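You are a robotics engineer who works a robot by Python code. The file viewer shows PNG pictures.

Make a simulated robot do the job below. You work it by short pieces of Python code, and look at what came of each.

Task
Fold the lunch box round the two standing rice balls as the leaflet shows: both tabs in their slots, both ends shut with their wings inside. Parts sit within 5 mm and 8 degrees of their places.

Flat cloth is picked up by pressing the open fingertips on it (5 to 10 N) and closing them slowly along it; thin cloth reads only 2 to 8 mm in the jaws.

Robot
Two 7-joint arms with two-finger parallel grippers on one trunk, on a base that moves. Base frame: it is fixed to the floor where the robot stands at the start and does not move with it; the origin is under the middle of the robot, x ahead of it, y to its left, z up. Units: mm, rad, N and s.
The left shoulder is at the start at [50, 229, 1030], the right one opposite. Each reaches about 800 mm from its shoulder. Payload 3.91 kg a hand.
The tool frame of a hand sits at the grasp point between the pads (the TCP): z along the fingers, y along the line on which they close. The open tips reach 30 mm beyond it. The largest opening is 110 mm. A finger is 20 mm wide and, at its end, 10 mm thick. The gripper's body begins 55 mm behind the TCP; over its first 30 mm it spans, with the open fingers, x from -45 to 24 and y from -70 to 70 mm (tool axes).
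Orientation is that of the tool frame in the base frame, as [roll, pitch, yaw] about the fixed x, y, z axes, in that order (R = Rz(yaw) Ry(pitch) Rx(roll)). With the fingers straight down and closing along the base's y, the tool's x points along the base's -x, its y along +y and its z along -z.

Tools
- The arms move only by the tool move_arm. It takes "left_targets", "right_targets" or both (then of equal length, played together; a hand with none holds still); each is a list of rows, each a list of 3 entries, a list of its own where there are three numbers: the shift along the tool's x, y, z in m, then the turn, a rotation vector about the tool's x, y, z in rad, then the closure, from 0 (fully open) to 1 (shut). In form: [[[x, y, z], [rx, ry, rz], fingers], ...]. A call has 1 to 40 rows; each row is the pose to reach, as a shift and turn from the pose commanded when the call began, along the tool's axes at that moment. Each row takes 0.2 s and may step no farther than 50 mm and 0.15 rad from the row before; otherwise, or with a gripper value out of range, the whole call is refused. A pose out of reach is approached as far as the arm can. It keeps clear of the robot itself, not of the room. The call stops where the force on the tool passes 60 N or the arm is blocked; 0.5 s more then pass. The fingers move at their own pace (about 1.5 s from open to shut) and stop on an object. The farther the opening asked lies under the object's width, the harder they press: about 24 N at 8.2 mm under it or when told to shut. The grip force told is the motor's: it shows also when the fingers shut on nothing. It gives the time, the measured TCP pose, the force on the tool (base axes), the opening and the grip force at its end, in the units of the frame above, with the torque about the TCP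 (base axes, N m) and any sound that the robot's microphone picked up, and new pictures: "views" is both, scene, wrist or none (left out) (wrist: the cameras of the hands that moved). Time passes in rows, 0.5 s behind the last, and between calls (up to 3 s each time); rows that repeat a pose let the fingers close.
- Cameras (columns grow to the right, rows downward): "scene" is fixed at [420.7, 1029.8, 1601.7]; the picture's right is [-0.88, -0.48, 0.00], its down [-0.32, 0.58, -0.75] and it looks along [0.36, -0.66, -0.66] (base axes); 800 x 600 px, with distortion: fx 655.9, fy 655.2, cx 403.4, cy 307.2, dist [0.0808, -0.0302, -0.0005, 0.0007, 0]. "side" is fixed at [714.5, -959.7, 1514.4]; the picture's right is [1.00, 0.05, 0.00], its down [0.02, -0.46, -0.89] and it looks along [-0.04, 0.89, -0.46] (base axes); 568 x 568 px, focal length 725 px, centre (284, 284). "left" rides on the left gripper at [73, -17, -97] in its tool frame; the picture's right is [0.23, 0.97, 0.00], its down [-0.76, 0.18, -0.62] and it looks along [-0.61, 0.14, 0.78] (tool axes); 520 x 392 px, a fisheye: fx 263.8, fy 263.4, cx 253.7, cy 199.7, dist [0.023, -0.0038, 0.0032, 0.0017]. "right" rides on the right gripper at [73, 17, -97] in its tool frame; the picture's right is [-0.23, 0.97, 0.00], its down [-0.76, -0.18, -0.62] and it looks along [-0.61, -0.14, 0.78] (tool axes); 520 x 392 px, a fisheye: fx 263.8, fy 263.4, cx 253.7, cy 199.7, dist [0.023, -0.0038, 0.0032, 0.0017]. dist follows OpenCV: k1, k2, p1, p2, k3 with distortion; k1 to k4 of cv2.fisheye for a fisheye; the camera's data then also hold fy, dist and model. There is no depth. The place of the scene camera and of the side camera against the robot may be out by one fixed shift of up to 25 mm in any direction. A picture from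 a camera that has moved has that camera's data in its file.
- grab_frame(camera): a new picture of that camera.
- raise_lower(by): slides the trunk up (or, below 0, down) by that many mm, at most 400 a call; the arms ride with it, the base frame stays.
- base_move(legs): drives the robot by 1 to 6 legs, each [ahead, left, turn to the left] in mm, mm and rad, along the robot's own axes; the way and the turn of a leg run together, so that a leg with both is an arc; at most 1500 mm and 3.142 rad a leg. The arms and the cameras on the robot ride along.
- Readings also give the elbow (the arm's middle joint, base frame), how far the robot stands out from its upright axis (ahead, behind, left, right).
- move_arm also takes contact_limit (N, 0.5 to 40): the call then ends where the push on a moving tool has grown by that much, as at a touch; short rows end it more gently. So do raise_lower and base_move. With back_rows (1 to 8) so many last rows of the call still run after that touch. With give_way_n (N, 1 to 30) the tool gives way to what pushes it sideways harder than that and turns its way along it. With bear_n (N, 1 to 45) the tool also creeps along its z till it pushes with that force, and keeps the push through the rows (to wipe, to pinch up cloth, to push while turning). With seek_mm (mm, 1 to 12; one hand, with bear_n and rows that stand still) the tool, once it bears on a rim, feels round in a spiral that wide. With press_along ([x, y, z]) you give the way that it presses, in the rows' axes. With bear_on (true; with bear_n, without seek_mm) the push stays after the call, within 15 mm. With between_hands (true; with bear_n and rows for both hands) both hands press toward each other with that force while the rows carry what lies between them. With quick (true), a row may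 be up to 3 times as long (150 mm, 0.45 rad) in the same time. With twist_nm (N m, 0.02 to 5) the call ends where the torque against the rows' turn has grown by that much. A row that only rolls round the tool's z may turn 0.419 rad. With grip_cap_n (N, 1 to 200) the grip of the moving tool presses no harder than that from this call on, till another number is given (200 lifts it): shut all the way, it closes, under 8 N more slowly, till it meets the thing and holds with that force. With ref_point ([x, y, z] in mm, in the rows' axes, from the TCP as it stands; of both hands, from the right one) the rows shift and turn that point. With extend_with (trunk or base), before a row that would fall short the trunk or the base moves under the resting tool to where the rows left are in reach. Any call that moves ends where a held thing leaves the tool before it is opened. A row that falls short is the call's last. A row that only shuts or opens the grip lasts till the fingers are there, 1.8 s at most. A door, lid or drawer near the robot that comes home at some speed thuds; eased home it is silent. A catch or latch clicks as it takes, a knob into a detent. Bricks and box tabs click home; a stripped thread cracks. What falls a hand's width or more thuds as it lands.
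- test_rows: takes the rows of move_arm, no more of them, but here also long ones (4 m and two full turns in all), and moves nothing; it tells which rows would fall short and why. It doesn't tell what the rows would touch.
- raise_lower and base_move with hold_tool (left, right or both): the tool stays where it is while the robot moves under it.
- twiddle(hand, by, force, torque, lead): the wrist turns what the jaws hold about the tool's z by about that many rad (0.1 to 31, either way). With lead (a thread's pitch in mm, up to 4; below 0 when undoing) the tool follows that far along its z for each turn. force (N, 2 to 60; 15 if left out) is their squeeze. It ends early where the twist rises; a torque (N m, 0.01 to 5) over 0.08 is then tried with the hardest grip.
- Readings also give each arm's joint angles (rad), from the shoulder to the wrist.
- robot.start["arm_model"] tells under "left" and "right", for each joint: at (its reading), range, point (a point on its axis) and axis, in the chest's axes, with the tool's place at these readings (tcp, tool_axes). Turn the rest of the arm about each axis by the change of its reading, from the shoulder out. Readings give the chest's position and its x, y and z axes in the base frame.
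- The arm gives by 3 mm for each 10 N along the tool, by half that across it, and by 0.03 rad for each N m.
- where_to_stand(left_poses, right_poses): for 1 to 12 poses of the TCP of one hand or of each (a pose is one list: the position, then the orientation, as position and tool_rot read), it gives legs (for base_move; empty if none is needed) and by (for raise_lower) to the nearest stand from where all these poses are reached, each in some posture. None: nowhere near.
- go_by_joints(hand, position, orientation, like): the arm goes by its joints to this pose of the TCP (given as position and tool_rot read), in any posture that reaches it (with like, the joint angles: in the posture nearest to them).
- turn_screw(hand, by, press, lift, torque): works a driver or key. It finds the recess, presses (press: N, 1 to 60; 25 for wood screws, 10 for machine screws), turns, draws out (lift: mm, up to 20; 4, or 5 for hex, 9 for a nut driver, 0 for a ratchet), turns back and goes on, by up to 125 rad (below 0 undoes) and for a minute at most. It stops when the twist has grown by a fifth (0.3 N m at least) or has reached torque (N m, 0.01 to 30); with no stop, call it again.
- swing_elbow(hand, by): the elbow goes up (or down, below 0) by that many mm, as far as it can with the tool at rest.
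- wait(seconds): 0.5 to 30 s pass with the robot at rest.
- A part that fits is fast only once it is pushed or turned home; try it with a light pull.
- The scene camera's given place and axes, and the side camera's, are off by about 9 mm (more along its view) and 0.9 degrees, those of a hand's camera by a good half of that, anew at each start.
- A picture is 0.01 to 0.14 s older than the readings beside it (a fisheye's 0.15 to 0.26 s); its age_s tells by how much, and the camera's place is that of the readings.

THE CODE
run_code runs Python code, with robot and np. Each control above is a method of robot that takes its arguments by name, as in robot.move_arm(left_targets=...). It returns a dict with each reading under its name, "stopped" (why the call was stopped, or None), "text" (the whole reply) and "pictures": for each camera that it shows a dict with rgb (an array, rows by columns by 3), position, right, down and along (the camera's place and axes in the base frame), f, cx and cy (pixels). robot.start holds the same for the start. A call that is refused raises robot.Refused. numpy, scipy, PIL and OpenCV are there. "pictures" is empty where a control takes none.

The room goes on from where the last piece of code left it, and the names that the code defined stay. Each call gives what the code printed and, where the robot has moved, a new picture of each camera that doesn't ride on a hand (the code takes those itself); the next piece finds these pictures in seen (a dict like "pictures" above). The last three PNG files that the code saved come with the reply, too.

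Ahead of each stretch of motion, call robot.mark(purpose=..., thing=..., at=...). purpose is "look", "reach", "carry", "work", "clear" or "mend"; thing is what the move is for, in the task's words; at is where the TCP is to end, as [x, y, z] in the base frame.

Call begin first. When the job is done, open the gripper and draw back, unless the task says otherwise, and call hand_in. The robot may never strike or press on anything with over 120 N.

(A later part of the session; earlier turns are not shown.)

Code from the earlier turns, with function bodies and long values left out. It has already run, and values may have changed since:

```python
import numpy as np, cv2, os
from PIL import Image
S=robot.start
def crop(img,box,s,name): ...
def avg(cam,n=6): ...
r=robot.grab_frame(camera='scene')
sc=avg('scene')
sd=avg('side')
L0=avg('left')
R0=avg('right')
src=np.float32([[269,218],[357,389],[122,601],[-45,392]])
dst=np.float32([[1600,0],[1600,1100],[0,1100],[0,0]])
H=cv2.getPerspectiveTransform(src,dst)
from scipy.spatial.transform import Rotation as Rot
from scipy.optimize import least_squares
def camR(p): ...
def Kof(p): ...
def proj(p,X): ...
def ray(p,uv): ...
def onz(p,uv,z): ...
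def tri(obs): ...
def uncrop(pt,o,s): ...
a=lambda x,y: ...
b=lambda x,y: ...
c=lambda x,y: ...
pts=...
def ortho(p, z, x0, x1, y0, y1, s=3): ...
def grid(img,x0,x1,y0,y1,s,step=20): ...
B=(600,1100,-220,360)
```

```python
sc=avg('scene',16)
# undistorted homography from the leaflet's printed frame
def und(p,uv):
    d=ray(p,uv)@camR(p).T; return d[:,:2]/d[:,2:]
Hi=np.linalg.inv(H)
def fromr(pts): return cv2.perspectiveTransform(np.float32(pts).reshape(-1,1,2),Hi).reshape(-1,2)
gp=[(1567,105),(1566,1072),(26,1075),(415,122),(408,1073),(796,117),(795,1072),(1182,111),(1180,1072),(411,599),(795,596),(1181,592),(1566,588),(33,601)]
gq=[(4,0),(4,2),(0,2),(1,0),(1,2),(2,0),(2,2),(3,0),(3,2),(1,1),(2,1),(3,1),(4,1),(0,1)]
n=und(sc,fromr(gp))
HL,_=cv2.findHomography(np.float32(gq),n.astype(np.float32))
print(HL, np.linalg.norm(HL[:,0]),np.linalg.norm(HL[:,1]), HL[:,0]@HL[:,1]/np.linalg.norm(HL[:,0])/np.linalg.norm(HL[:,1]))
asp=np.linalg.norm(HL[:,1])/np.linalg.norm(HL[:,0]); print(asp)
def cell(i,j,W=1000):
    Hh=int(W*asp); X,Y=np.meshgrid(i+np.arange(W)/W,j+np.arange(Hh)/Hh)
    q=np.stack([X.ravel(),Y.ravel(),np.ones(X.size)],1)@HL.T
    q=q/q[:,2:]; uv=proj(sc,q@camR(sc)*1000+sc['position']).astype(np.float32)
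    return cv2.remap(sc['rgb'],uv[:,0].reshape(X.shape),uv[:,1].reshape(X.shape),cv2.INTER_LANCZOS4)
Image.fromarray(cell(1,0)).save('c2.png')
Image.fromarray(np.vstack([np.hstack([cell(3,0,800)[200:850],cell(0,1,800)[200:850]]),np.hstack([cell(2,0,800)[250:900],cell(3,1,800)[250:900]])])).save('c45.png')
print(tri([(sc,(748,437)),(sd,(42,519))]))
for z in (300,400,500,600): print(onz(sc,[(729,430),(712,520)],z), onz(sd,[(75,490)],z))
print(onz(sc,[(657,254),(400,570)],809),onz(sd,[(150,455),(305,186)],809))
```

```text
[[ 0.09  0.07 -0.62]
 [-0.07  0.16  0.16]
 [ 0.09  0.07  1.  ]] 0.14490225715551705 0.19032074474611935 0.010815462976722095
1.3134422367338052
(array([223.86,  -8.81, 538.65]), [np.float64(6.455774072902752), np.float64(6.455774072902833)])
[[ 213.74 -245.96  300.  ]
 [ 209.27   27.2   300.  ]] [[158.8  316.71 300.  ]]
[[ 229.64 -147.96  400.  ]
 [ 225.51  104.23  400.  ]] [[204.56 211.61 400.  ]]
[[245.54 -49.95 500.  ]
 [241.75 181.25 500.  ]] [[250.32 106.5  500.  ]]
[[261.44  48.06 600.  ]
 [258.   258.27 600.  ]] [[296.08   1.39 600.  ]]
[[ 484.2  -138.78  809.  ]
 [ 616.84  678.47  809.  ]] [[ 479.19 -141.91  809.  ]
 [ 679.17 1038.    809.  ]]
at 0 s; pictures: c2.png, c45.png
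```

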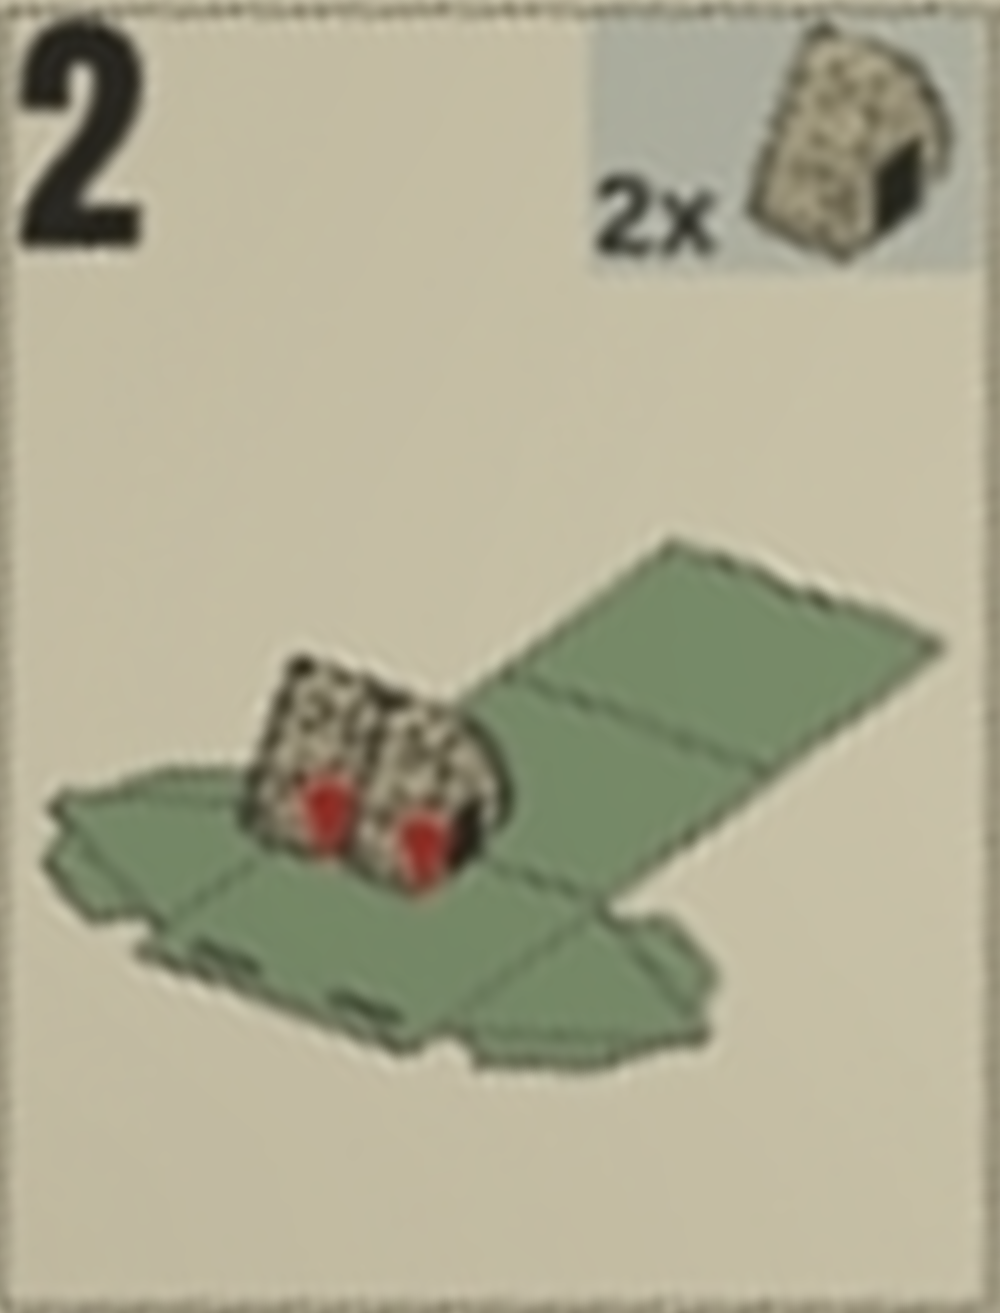

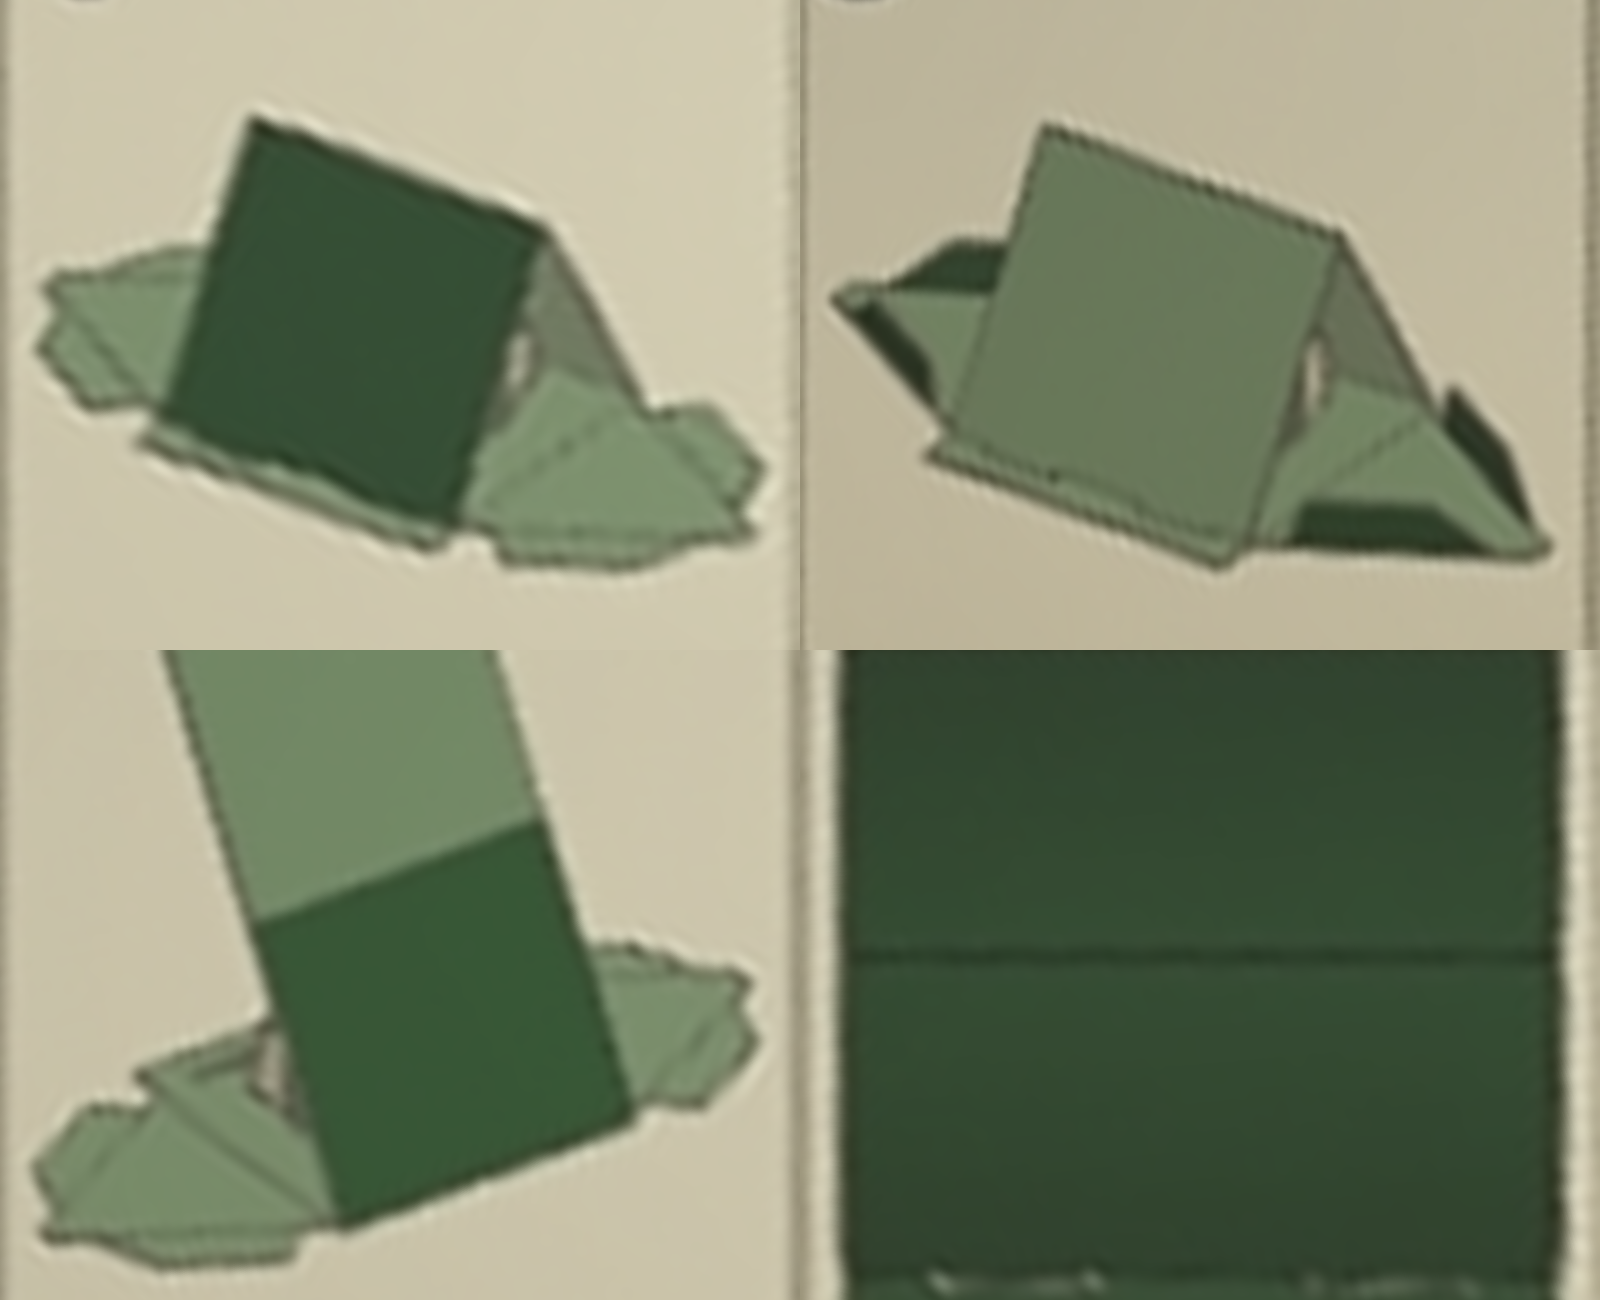

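```python
sd=avg('side',8)
C0=np.array([699.,178.,809.]); hd0=np.radians(-8.5)
def Rz(a): return Rot.from_euler('z',a).as_matrix()
def tob(X,C=None,h=None):
    C=C0 if C is None else C; h=hd0 if h is None else h
    return (np.array(X,float)-C)@Rz(h)
def frb(U,C=None,h=None):
    C=C0 if C is None else C; h=hd0 if h is None else h
    return np.array(U,float)@Rz(h).T+C
for k,o in {'leaf_bot':[(sc,(357,389)),(sd,(357,277))],'leaf_top':[(sc,(269,218)),(sd,(439,170))],'post_top':[(sc,(537,18)),(sd,(474,388))],'tcorner':[(sc,(657,254)),(sd,(150,455))],
 'ball1_top':[(sc,a(375,208)),(sd,b(890,372))],'ball2_top':[(sc,a(452,100)),(sd,b(975,520))]}.items():
    X,e=tri(o); print(k,X,tob(X),np.array(e))
print('leaf far',tob(onz(sc,[(122,601)],809)))
print('edge',tob(onz(sc,[(657,254),(400,570)],809)),tob(onz(sd,[(150,455),(305,186)],809)))
print('leg foot',tob(onz(sc,[(562,486),(572,466)],0)))
crop(sc['rgb'],(380,155,460,235),12,'balls.png')
crop(sc['rgb'],(480,230,800,600),3,'legs.png')
```

```text
leaf_bot [811.22 454.05 812.38] [ 70.18 289.61   3.38] [6.69 6.69]
leaf_top [ 960.04  427.35 1068.45] [221.32 285.19 259.45] [8.94 8.94]
post_top [ 868.92 -394.37 1122.32] [ 252.65 -540.96  313.32] [5.04 5.04]
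tcorner [ 481.67 -141.    808.17] [-167.79 -347.62   -0.83] [2.69 2.69]
ball1_top [970.63  -2.14 880.02] [ 295.27 -138.01   71.02] [9.72 9.72]
ball2_top [983.91 -95.75 879.56] [ 322.25 -228.63   70.56] [9.44 9.44]
leaf far [[ 88.25 709.82   0.  ]]
edge [[-165.61 -345.05    0.  ]
 [-155.23  482.83    0.  ]] [[-170.11 -348.89    0.  ]
 [-146.73  847.62    0.  ]]
leg foot [[-117.97 -309.36 -809.  ]
 [-110.66 -386.83 -809.  ]]
at 0 s; pictures: balls.png, legs.png
```

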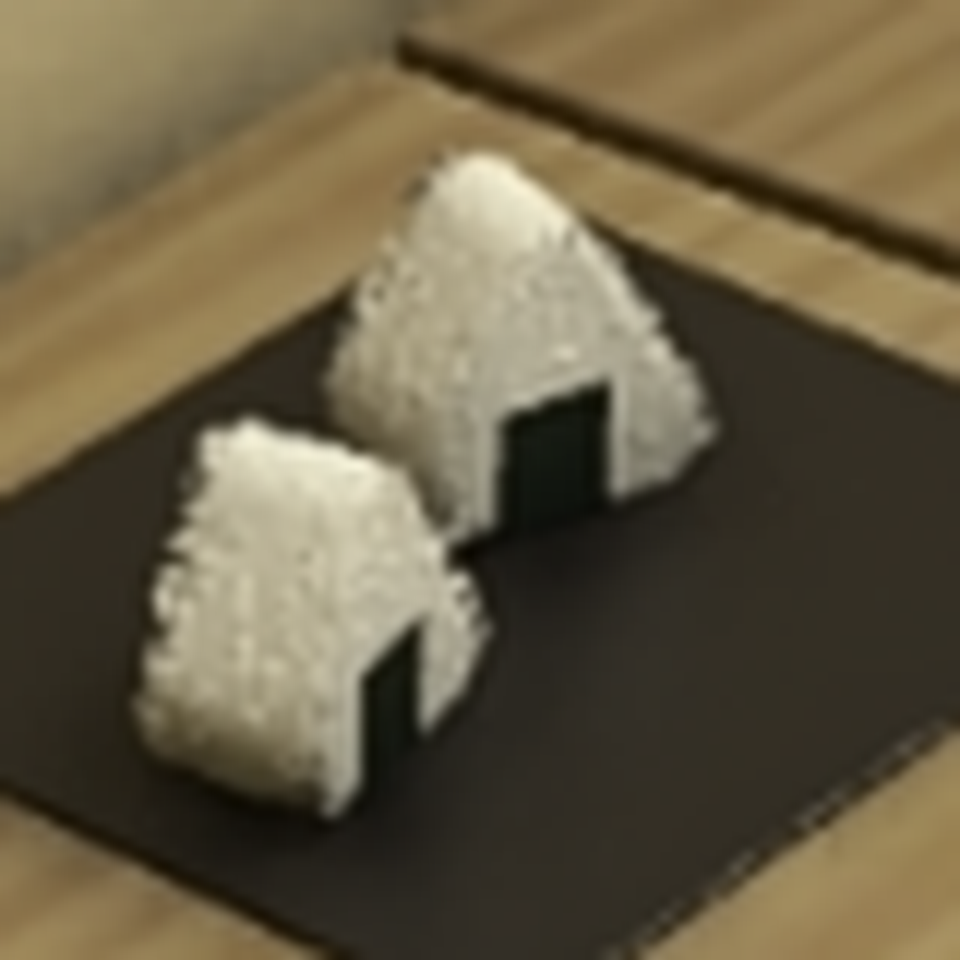

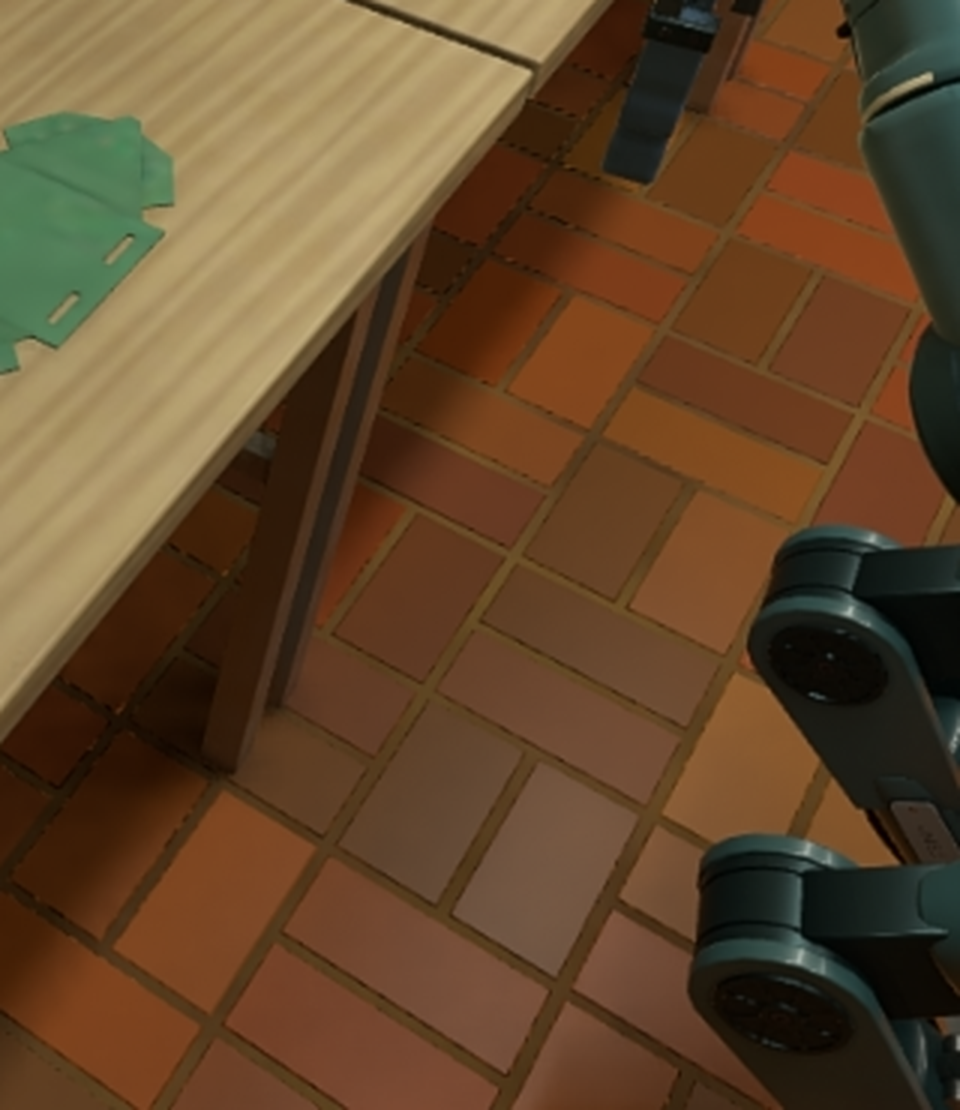

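```python
def leg_to(st,xy,h):
    x,y,h0=st['robot x, y, heading']; d=Rz(-h0)[:2,:2]@(np.array(xy[:2])-[x,y]); w=h-h0
    if abs(w)<1e-6: V=np.eye(2)
    else: V=np.array([[np.sin(w),-(1-np.cos(w))],[1-np.cos(w),np.sin(w)]])/w
    v=np.linalg.solve(V,d); return [float(v[0]),float(v[1]),float(w)]
tg=frb([-413,0,0]); leg=leg_to(S,tg,hd0); print(tg,leg)
robot.mark(purpose='reach',thing='rice balls and lunch box (drive up to the table)',at=[640,16,1096])
st=robot.base_move(legs=[leg]); print(st['text'])
```

```text
[290.54 239.05 809.  ] [276.818626036919, 263.1160248803865, -0.15035298641951803]
time_s: 3.0
left_position: [725.9, 391.1, 1072.7]
left_tool_rot: [-3.14, 0.002, 2.991]
left_ft_force: [-0.4, 0.0, -0.5]
left_torque: [-0.01, -0.04, -0.04]
left_width: 109.7
left_grip_force: 0.0
left_joint angles: [1.995, 0.81, -1.363, 1.737, -1.162, 2.011, -2.089]
left_elbow: [613.4, 635.1, 1126.9]
right_position: [642.1, 14.5, 1097.4]
right_tool_rot: [3.141, -0.001, 2.991]
right_ft_force: [-0.3, 0.1, 0.3]
right_torque: [0.04, -0.01, 0.0]
right_width: 110.0
right_grip_force: 0.1
right_joint angles: [2.054, 0.7, -1.339, 1.747, -1.066, 2.011, -1.934]
right_elbow: [489.6, -213.4, 1151.0]
trunk travel left (down, up): [-250.0, 253.0]
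robot x, y, heading: [291.2, 240.0, -0.153]
stands out: [451.0, 295.0, 507.0, 481.0]
chest position: [292.3, 241.1, 1029.5]
chest axes: [[0.9885, -0.1511, 0.0006], [0.1511, 0.9885, 0.0004], [-0.0006, -0.0003, 1.0]]
at 3 s; pictures: scene, side
```

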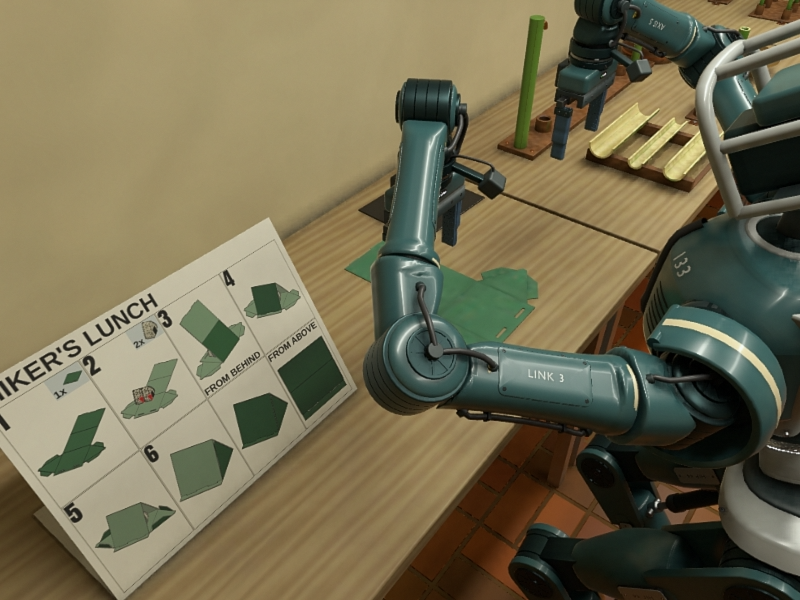

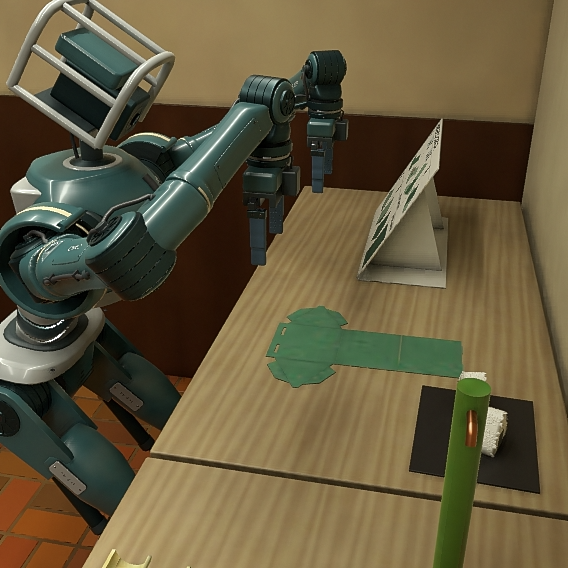

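```python
def onplane(p,uv,P0,n):
    d=ray(p,uv); t=((np.array(P0)-p['position'])@n)/(d@n); return p['position']+d*t[:,None]
vax=Rz(hd0)[:,1]
for nm,uv,v in [('pelvis',(104,322),40),('pelvis',(100,345),-60),('chest',(160,185),0),('thighR',(70,385),-130),('thighR',(105,420),-130),('thighR',(137,470),-130),('thighL',(125,345),130),('thighL',(165,375),130),('thighL',(180,398),130)]:
    print(nm,tob(onplane(sd,[uv],frb([0,v,0]),vax)))
for nm,uv,v in [('pelvis',(720,500),20),('chest',(648,310),30),('kneeL',(510,565),170),('thighL',(620,535),130),('kneeR',(578,462),-100)]:
    print(nm,tob(onplane(sc,[uv],frb([0,v,0]),vax)))
L1=avg('left'); R1=avg('right')
Image.fromarray(np.hstack([L1['rgb'],R1['rgb']])).resize((2080,784),Image.LANCZOS).save('hands2.png')
```

```text
pelvis [[-415.61   40.    -25.07]]
pelvis [[-378.24  -60.    -13.44]]
chest [[-257.49   -0.    287.81]]
thighR [[-411.15 -130.    -60.09]]
thighR [[-351.68 -130.   -130.28]]
thighR [[-299.93 -130.   -241.  ]]
thighL [[-419.54  130.   -134.74]]
thighL [[-333.19  130.   -201.85]]
thighL [[-302.56  130.   -259.43]]
pelvis [[-443.85   20.   -146.44]]
chest [[-254.42   30.    165.46]]
kneeL [[-183.5  170.  -436.7]]
thighL [[-339.78  130.   -213.1 ]]
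kneeR [[-190.59 -100.   -399.25]]
at 3 s; pictures: none, as the robot has not moved
```

View /workdir/runs/start0/hands2.png

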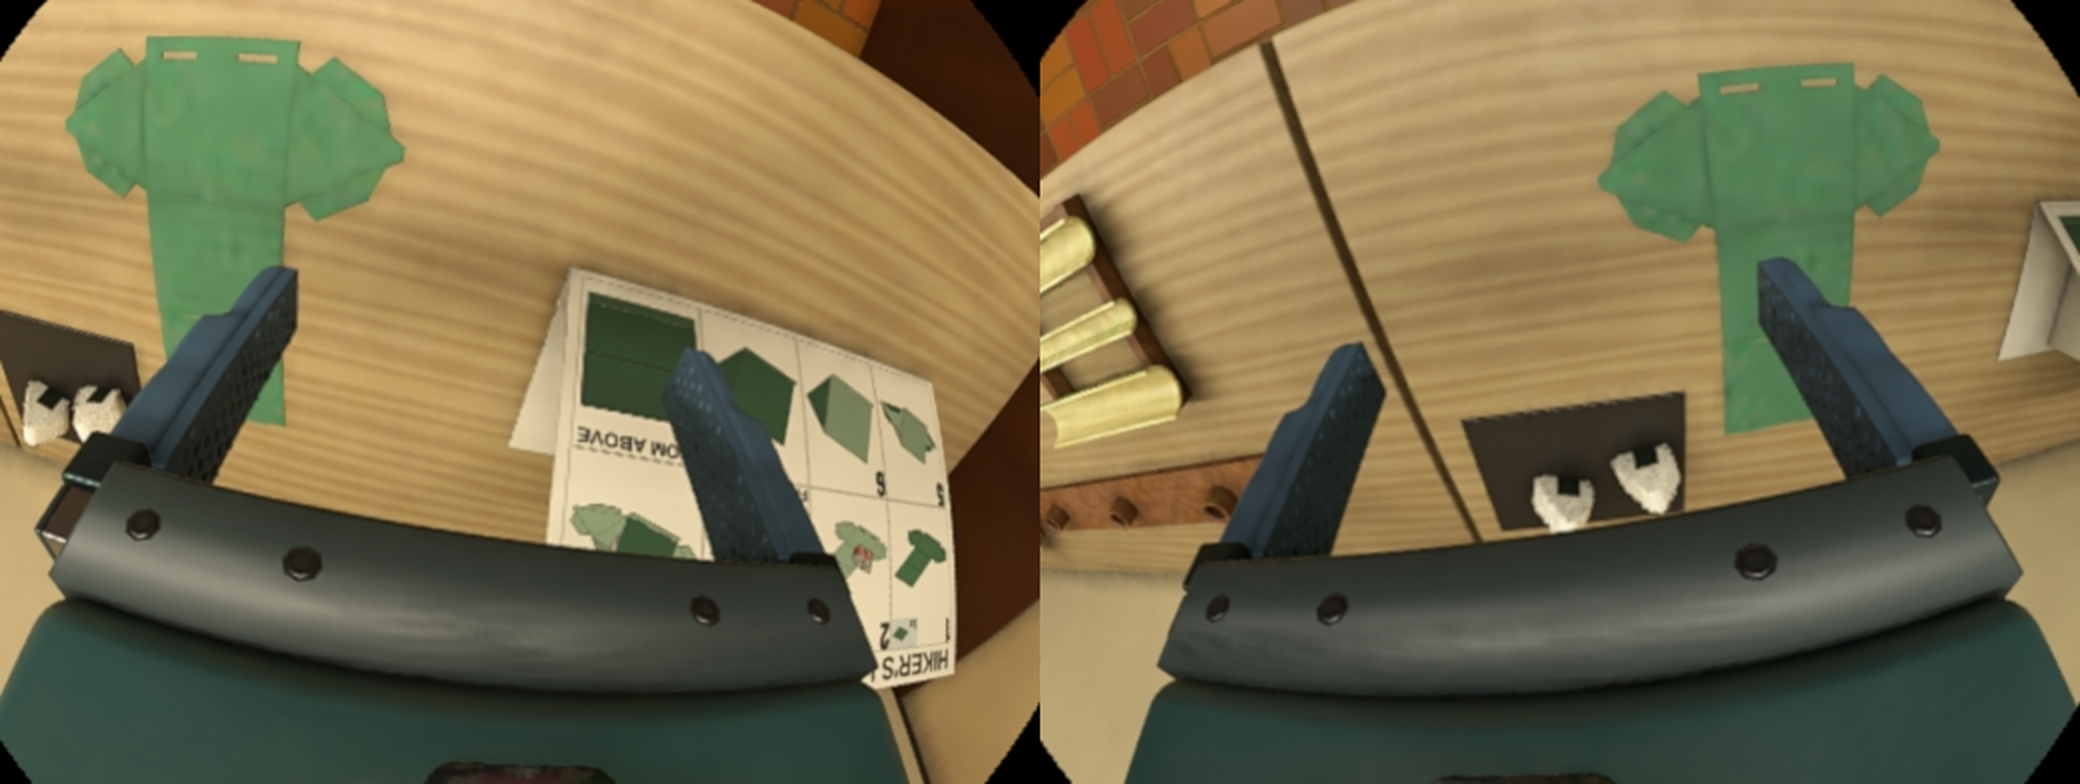

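```python
def orthob(p,w,u0,u1,v0,v1,s=4,C=None,h=None,g=True):
    us=u1-(np.arange(int((u1-u0)*s)))/s; vs=v1-(np.arange(int((v1-v0)*s)))/s
    V,U=np.meshgrid(vs,us); uv=proj(p,frb(np.stack([U.ravel(),V.ravel(),np.full(U.size,w)],1),C,h)).astype(np.float32)
    im=cv2.remap(p['rgb'],uv[:,0].reshape(U.shape),uv[:,1].reshape(U.shape),cv2.INTER_CUBIC)
    return grid(im,u0,u1,v0,v1,s) if g else im
Image.fromarray(np.vstack([orthob(L1,0,-80,80,-160,160,4.5),orthob(R1,0,-80,80,-160,160,4.5)])).save('o1.png')
def zoom(p,box,s,name=None,pts=None):
    x0,y0,x1,y1=box
    X,Y=np.meshgrid(x0+np.arange(int((x1-x0)*s))/s,y0+np.arange(int((y1-y0)*s))/s)
    im=cv2.remap(p['rgb'],X.astype(np.float32),Y.astype(np.float32),cv2.INTER_CUBIC)
    if pts is not None:
        for q in pts: cv2.circle(im,(int((q[0]-x0)*s),int((q[1]-y0)*s)),2,(255,0,0),-1)
    stp=10 if s>=5 else 20
    for x in range(int(np.ceil(x0/stp)*stp),int(x1),stp): cv2.line(im,(int((x-x0)*s),0),(int((x-x0)*s),8),(255,255,0),1); cv2.putText(im,str(x),(int((x-x0)*s)-10,20),0,0.35,(255,255,0),1)
    for y in range(int(np.ceil(y0/stp)*stp),int(y1),stp): cv2.line(im,(0,int((y-y0)*s)),(8,int((y-y0)*s)),(255,255,0),1); cv2.putText(im,str(y),(10,int((y-y0)*s)+4),0,0.35,(255,255,0),1)
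    if name: Image.fromarray(im).save(name)
    return im
def Rtool(st,hand): return Rot.from_euler('xyz',st[hand+'_tool_rot']).as_matrix()
def Ptool(st,hand): return np.array(st[hand+'_position'],float)
def fingerpts(w):
    return np.array([[x,s*(w/2+t),z] for s in(-1,1) for x in(-10,10) for t in (0,10) for z in (30,0)])
ims=[]
for hand,p in (('left',L1),('right',R1)):
    q=proj(p,fingerpts(110)@Rtool(st,hand).T+Ptool(st,hand))
    ims.append(zoom(p,(60,115,440,290),4,pts=q))
Image.fromarray(np.vstack(ims)).save('fing.png')
```

```text
at 3 s; pictures: o1.png, fing.png
```

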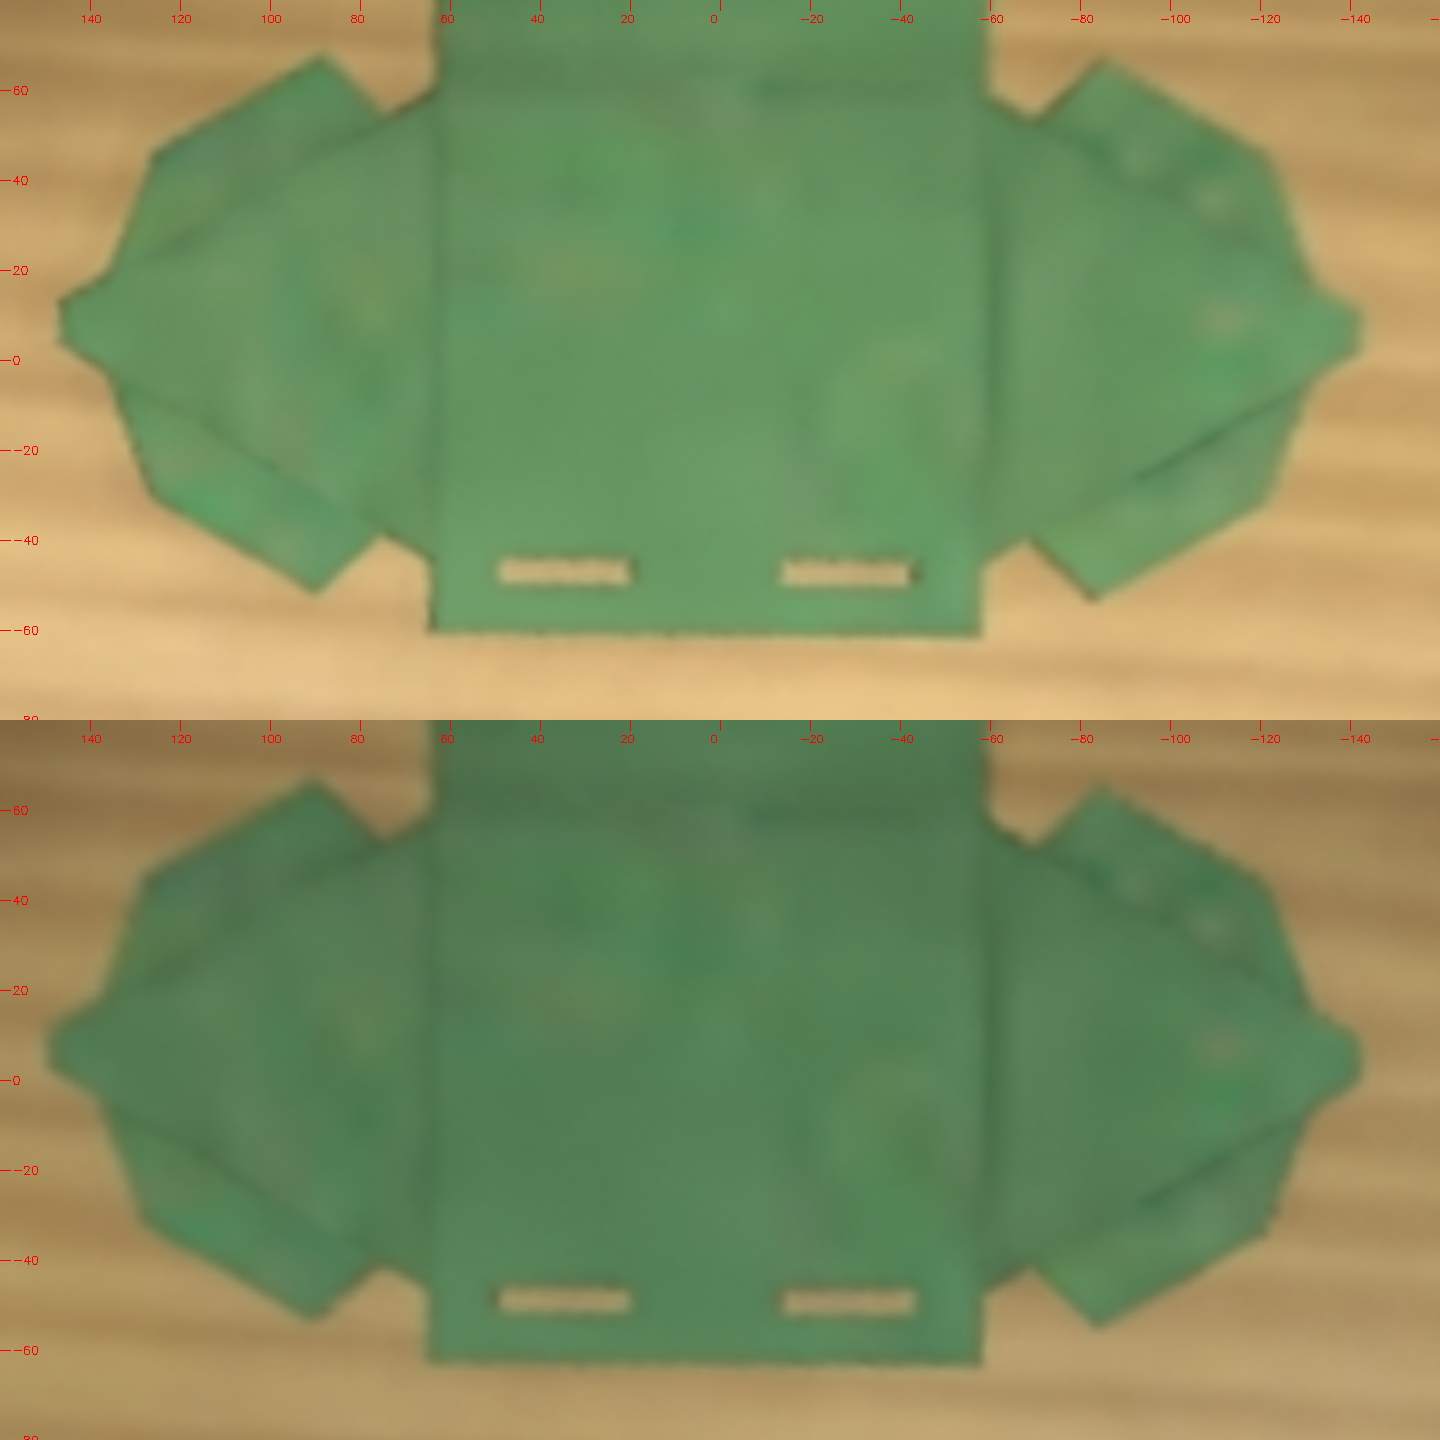

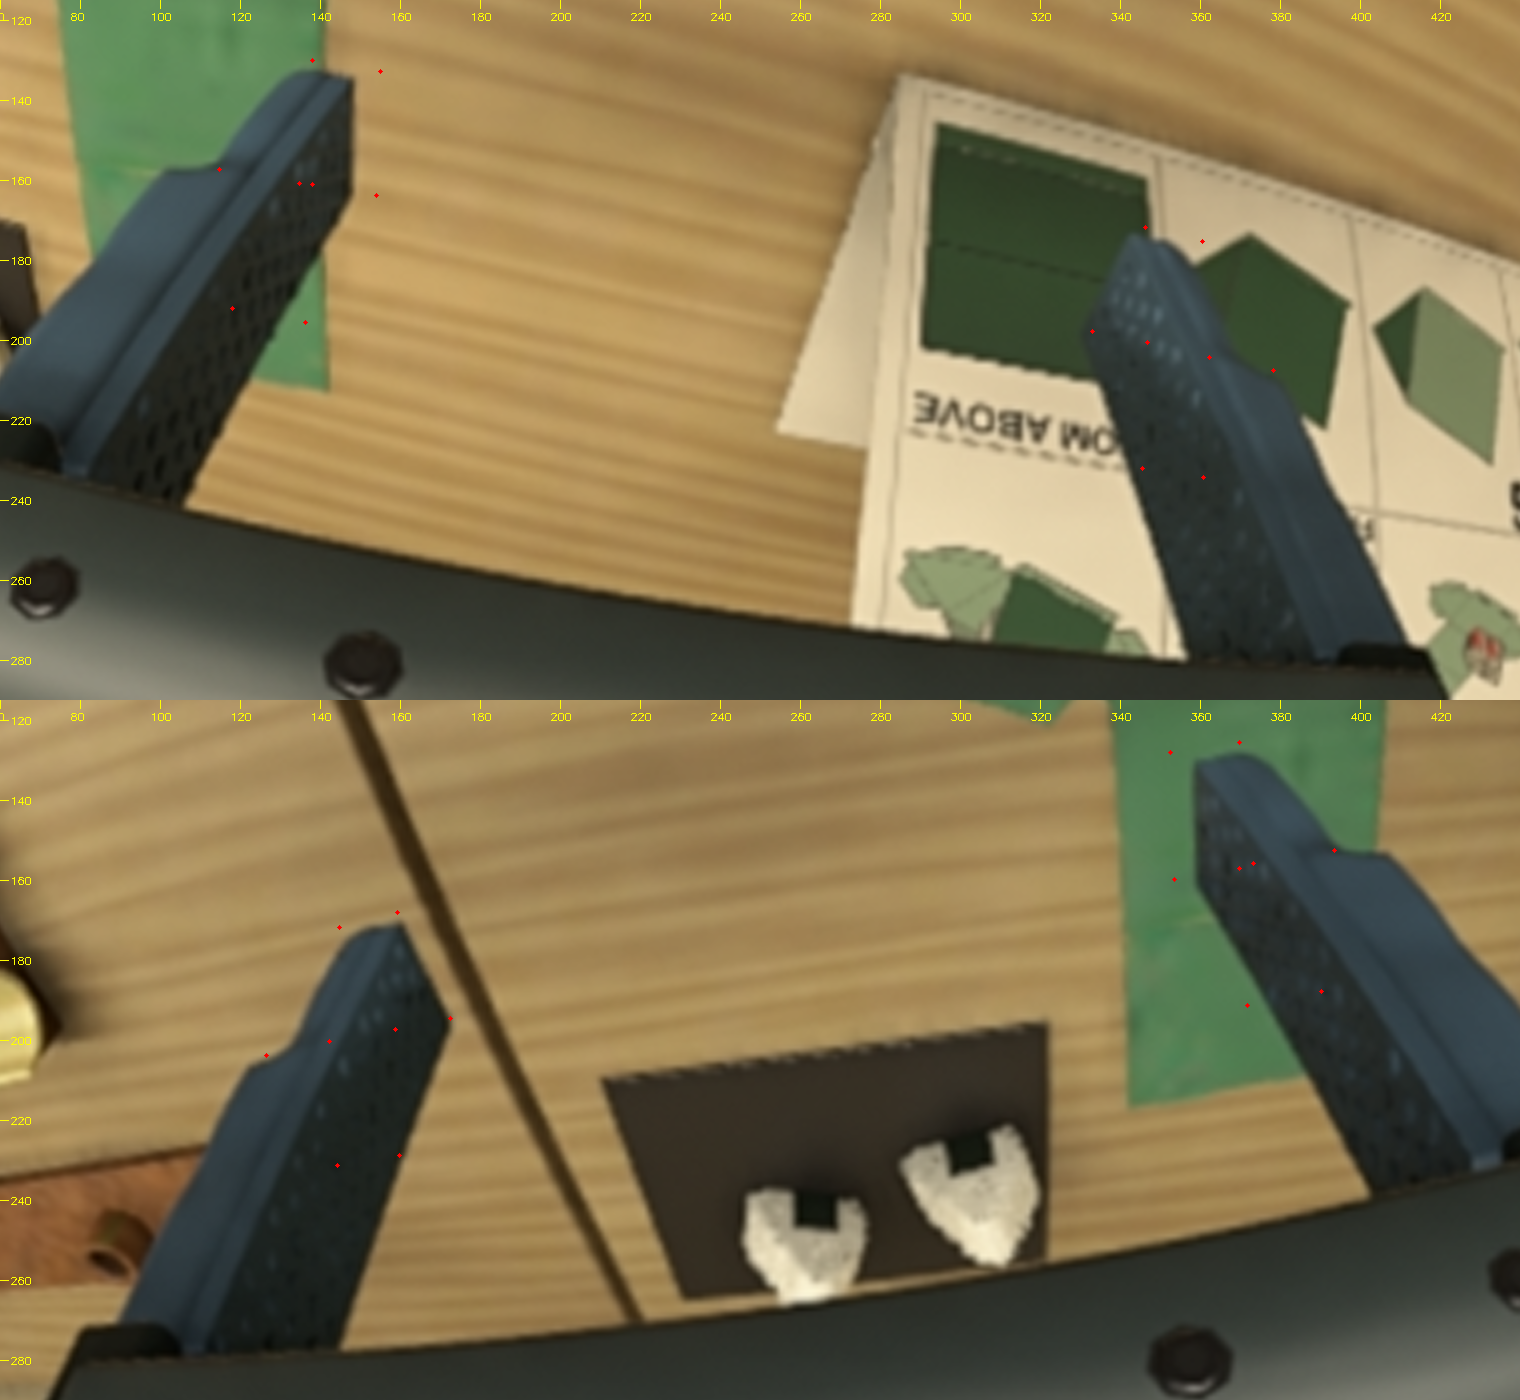

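```python
from scipy.ndimage import map_coordinates, gaussian_filter
names=['hw','uslot','ulip','uback','ufar','tb','vtip','tt','w1v','w1u','w2v','w2u','w3v','w3u','w4v','w4u','sw','s0','s1']
sh0=dict(hw=61.3,uslot=-53.5,ulip=-67,uback=53.5,ufar=274,tb=52,vtip=145,tt=5,w1v=72,w1u=46,w2v=87,w2u=59.5,w3v=124,w3u=38,w4v=133.5,w4u=11,sw=3,s0=16,s1=46.5)
def outline(d):
    half=[(d['ulip'],d['hw']),(-d['tb'],d['hw']),(-d['w1u'],d['w1v']),(-d['w2u'],d['w2v']),(-d['w3u'],d['w3v']),(-d['w4u'],d['w4v']),(-d['tt'],d['vtip']),(d['tt'],d['vtip']),(d['w4u'],d['w4v']),(d['w3u'],d['w3v']),(d['w2u'],d['w2v']),(d['w1u'],d['w1v']),(d['tb'],d['hw']),(d['ufar'],d['hw'])]
    poly=half+[(u,-v) for u,v in half[::-1]]
    E=[(poly[i],poly[(i+1)%len(poly)]) for i in range(len(poly))]
    return np.array(E)
E0=outline(sh0)
samp=[(i,t) for i,e in enumerate(E0) for t in (np.arange(1,max(2,int(np.linalg.norm(e[1]-e[0])/5)))/max(2,int(np.linalg.norm(e[1]-e[0])/5)))]
si=np.array([s[0] for s in samp]); stt=np.array([s[1] for s in samp])
def corr_fixed(p,x):
    q=dict(p); Rm=camR(p)@Rot.from_rotvec(x[3:6]).as_matrix().T
    q['position']=p['position']+x[:3]; q['right'],q['down'],q['along']=Rm; return q
def corr_hand(p,x):
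    q=dict(p); R0_=camR(p); Rm=Rot.from_rotvec(x[3:6]).as_matrix()@R0_
    q['position']=p['position']+x[:3]@R0_; q['right'],q['down'],q['along']=Rm; return q
CAL={k:np.zeros(6) for k in('scene','side','left','right')}
def cal(p,k,x=None):
    x=CAL[k] if x is None else x
    return corr_fixed(p,x) if k in('scene','side') else corr_hand(p,x)
TH=1.5
def modelpts(d,pose,p):
    E=outline(d); A=E[si,0];Bq=E[si,1]; Pp=A+(Bq-A)*stt[:,None]; T=(Bq-A)/np.linalg.norm(Bq-A,axis=1)[:,None]
    N=np.stack([-T[:,1],T[:,0]],1)  # outward
    C=np.array(pose[:3]); cb=tob(p['position'],C,pose[3])
    w=np.where(((cb[:2]-Pp)*N).sum(1)>0,0,TH)
    f=lambda Q: proj(p,frb(np.c_[Q,w],C,pose[3]))
    q=f(Pp); t=f(Pp+T)-q; t/=np.linalg.norm(t,axis=1)[:,None]; n=np.stack([-t[:,1],t[:,0]],1)
    n*=np.sign(((f(Pp+N)-q)*n).sum(1))[:,None]
    return q,n
def findedges(p,q,n,rng=4):
    img=p['rgb'].astype(float); ss=np.arange(-rng-2.5,rng+2.51,0.125)
    XY=q[:,None,:]+n[:,None,:]*ss[None,:,None]
    ch=[map_coordinates(img[...,c],[XY[...,1],XY[...,0]],order=1,mode='constant') for c in range(3)]
    out=np.full(len(q),np.nan)
    for i in range(len(q)):
        r,g,b_=ch[0][i],ch[1][i],ch[2][i]
        if not(g[:6].mean()>r[:6].mean()*1.25 and g[:6].mean()>b_[:6].mean()*1.2 and r[-6:].mean()>g[-6:].mean()*1.05 and r[-6:].mean()>110): continue
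        mid=(r[:8].mean()+r[-8:].mean())/2; k=np.where((r[:-1]<mid)&(r[1:]>=mid))[0]
        if len(k)!=1: continue
        k=k[0]; out[i]=ss[k]+0.125*(mid-r[k])/(r[k+1]-r[k])
    return q+n*out[:,None]
views=[('scene',sc),('side',sd),('left',L0),('left',L1),('right',R1),('right',R0)]
pose=np.r_[frb([6.3,2.5,0]),hd0]; sh=dict(sh0); CK=['scene','side','left','right']
free=[n for n in names if n not in('uslot','uback','sw','s0','s1')]
def bundle(views,rngs=(7,4,2,1.5),extra=None):
    global pose,sh
    for rng in rngs:
        obs=[]
        for k,p in views:
            pc=cal(p,k); q,n=modelpts(sh,pose,pc); obs.append(findedges(pc,q,n,rng))
        def res(x):
            ps=x[:4]; d=dict(sh); d.update(zip(free,x[28:])); r=[]
            for (k,p),o in zip(views,obs):
                j=CK.index(k); pc=cal(p,k,x[4+6*j:10+6*j]); q,n=modelpts(d,ps,pc); e=((o-q)*n).sum(1); r.append(e[~np.isnan(e)]/0.6)
            for j,k in enumerate(CK):
                s=np.array([12,12,12,.012,.012,.012]) if j<2 else np.array([2.5,2.5,2.5,.006,.006,.006]); r.append(x[4+6*j:10+6*j]/s)
            if extra: r.append(extra(x))
            return np.concatenate(r)
        x0=np.r_[pose,np.concatenate([CAL[k] for k in CK]),[sh[n] for n in free]]
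        so=least_squares(res,x0,loss='soft_l1',x_scale='jac'); x=so.x
        pose=x[:4]; sh.update(zip(free,x[28:]))
        for j,k in enumerate(CK): CAL[k]=x[4+6*j:10+6*j]
        print(rng,[int((~np.isnan(o[:,0])).sum()) for o in obs],np.std(so.fun)*0.6)
    cov=np.linalg.inv(so.jac.T@so.jac); print('pose',pose[:3],np.degrees(pose[3]),'sd',np.sqrt(np.diag(cov))[:3])
    print({k:round(float(v),1) for k,v in sh.items()})
    for k in CK: print(k,CAL[k][:3],np.degrees(CAL[k][3:]))
# coarse start for the fixed cameras
CAL['scene'][:3]=[-7,4,0]; CAL['side'][:3]=[8,-2,0]
bundle(views)
```

```text
7 [172, 165, 102, 134, 157, 41] 0.3728731933809602
4 [189, 166, 98, 152, 173, 34] 0.25433283362166176
2 [194, 183, 103, 151, 170, 34] 0.22685177618261332
1.5 [200, 188, 111, 156, 173, 45] 0.20713647340262606
pose [707.47 179.6  805.59] -8.956234890527687 sd [2.   2.21 2.14]
{'hw': 62.1, 'uslot': -53.5, 'ulip': -69.6, 'uback': 53.5, 'ufar': 276.0, 'tb': 54.5, 'vtip': 146.1, 'tt': 6.6, 'w1v': 71.9, 'w1u': 46.5, 'w2v': 87.2, 'w2u': 61.0, 'w3v': 125.2, 'w3u': 39.2, 'w4v': 136.0, 'w4u': 9.1, 'sw': 3.0, 's0': 16.0, 's1': 46.5}
scene [ -5.5  -17.77 -14.48] [ 0.22 -0.04 -0.09]
side [ -5.29 -10.74  -7.58] [ 0.4  -0.15 -0.26]
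left [ 1.98  1.8  -1.22] [-0.12 -0.11  0.05]
right [-0.93 -0.44  1.  ] [ 0.19  0.03 -0.17]
at 3 s; pictures: none, as the robot has not moved
```

```python
C0=pose[:3].copy(); hd0=pose[3]
scc,sdc,L1c,R1c=cal(sc,'scene'),cal(sd,'side'),cal(L1,'left'),cal(R1,'right')
def ballprof(Wd=76,Hh=68,r=13,n=8):
    cs=[(Wd/2-r,r),(0,Hh-r),(-Wd/2+r,r)]
    al=np.arctan2(cs[0][0],cs[1][1]-r)
    rngs=[(-np.pi/2,al),(al,np.pi-al),(np.pi-al,1.5*np.pi)]
    return np.array([(c[0]+r*np.cos(t),c[1]+r*np.sin(t)) for c,g in zip(cs,rngs) for t in np.linspace(*g,n)])
def ballpts(u,v,yaw,w0,Wd=76,Hh=68,T=38,r=13):
    pr=ballprof(Wd,Hh,r); P=np.array([(s*T/2,a_,b_) for s in(-1,1) for a_,b_ in pr])
    return frb(P@Rz(yaw).T+[u,v,w0])
def mask_white(p,box,s=4,thr=95):
    im=zoom(p,box,s).astype(float); return (im[...,2]>thr)&(im[...,2]>0.62*im[...,0])
bviews=[(scc,(380,155,460,235)),(R1c,(235,210,330,275)),(L1c,(0,180,70,230)),(sdc,(450,360,520,470))]
for nm,o in {'b1':[(scc,(403.5,192)),(R1c,(310,251))],'b2':[(scc,(420,170)),(R1c,(262,260))],'matcorner':[(scc,a(461,459)),(R1c,(322,195.5)),(sdc,b(690,422))]}.items():
    X,e=tri(o); print(nm,tob(X),np.array(e))
def showballs(bp,dims):
    ims=[]
    for p,box in bviews:
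        q=proj(p,np.vstack([ballpts(*b_,*dims) for b_ in bp])); im=zoom(p,box,8,pts=q); ims.append(cv2.copyMakeBorder(im,0,880-im.shape[0],0,780-im.shape[1],0))
    Image.fromarray(np.vstack([np.hstack(ims[:2])[:640],np.hstack(ims[2:])])).save('balls.png')
showballs([(297,-160,0.2,4),(322,-255,-0.25,4)],(76,68,38,13))
```

```text
b1 [ 285.62 -140.63   67.48] [0.43 0.43]
b2 [ 313.4  -239.39   56.45] [6.59 6.59]
matcorner [ 209.   -100.15    2.29] [0.72 0.47 0.72]
at 3 s; pictures: balls.png
```

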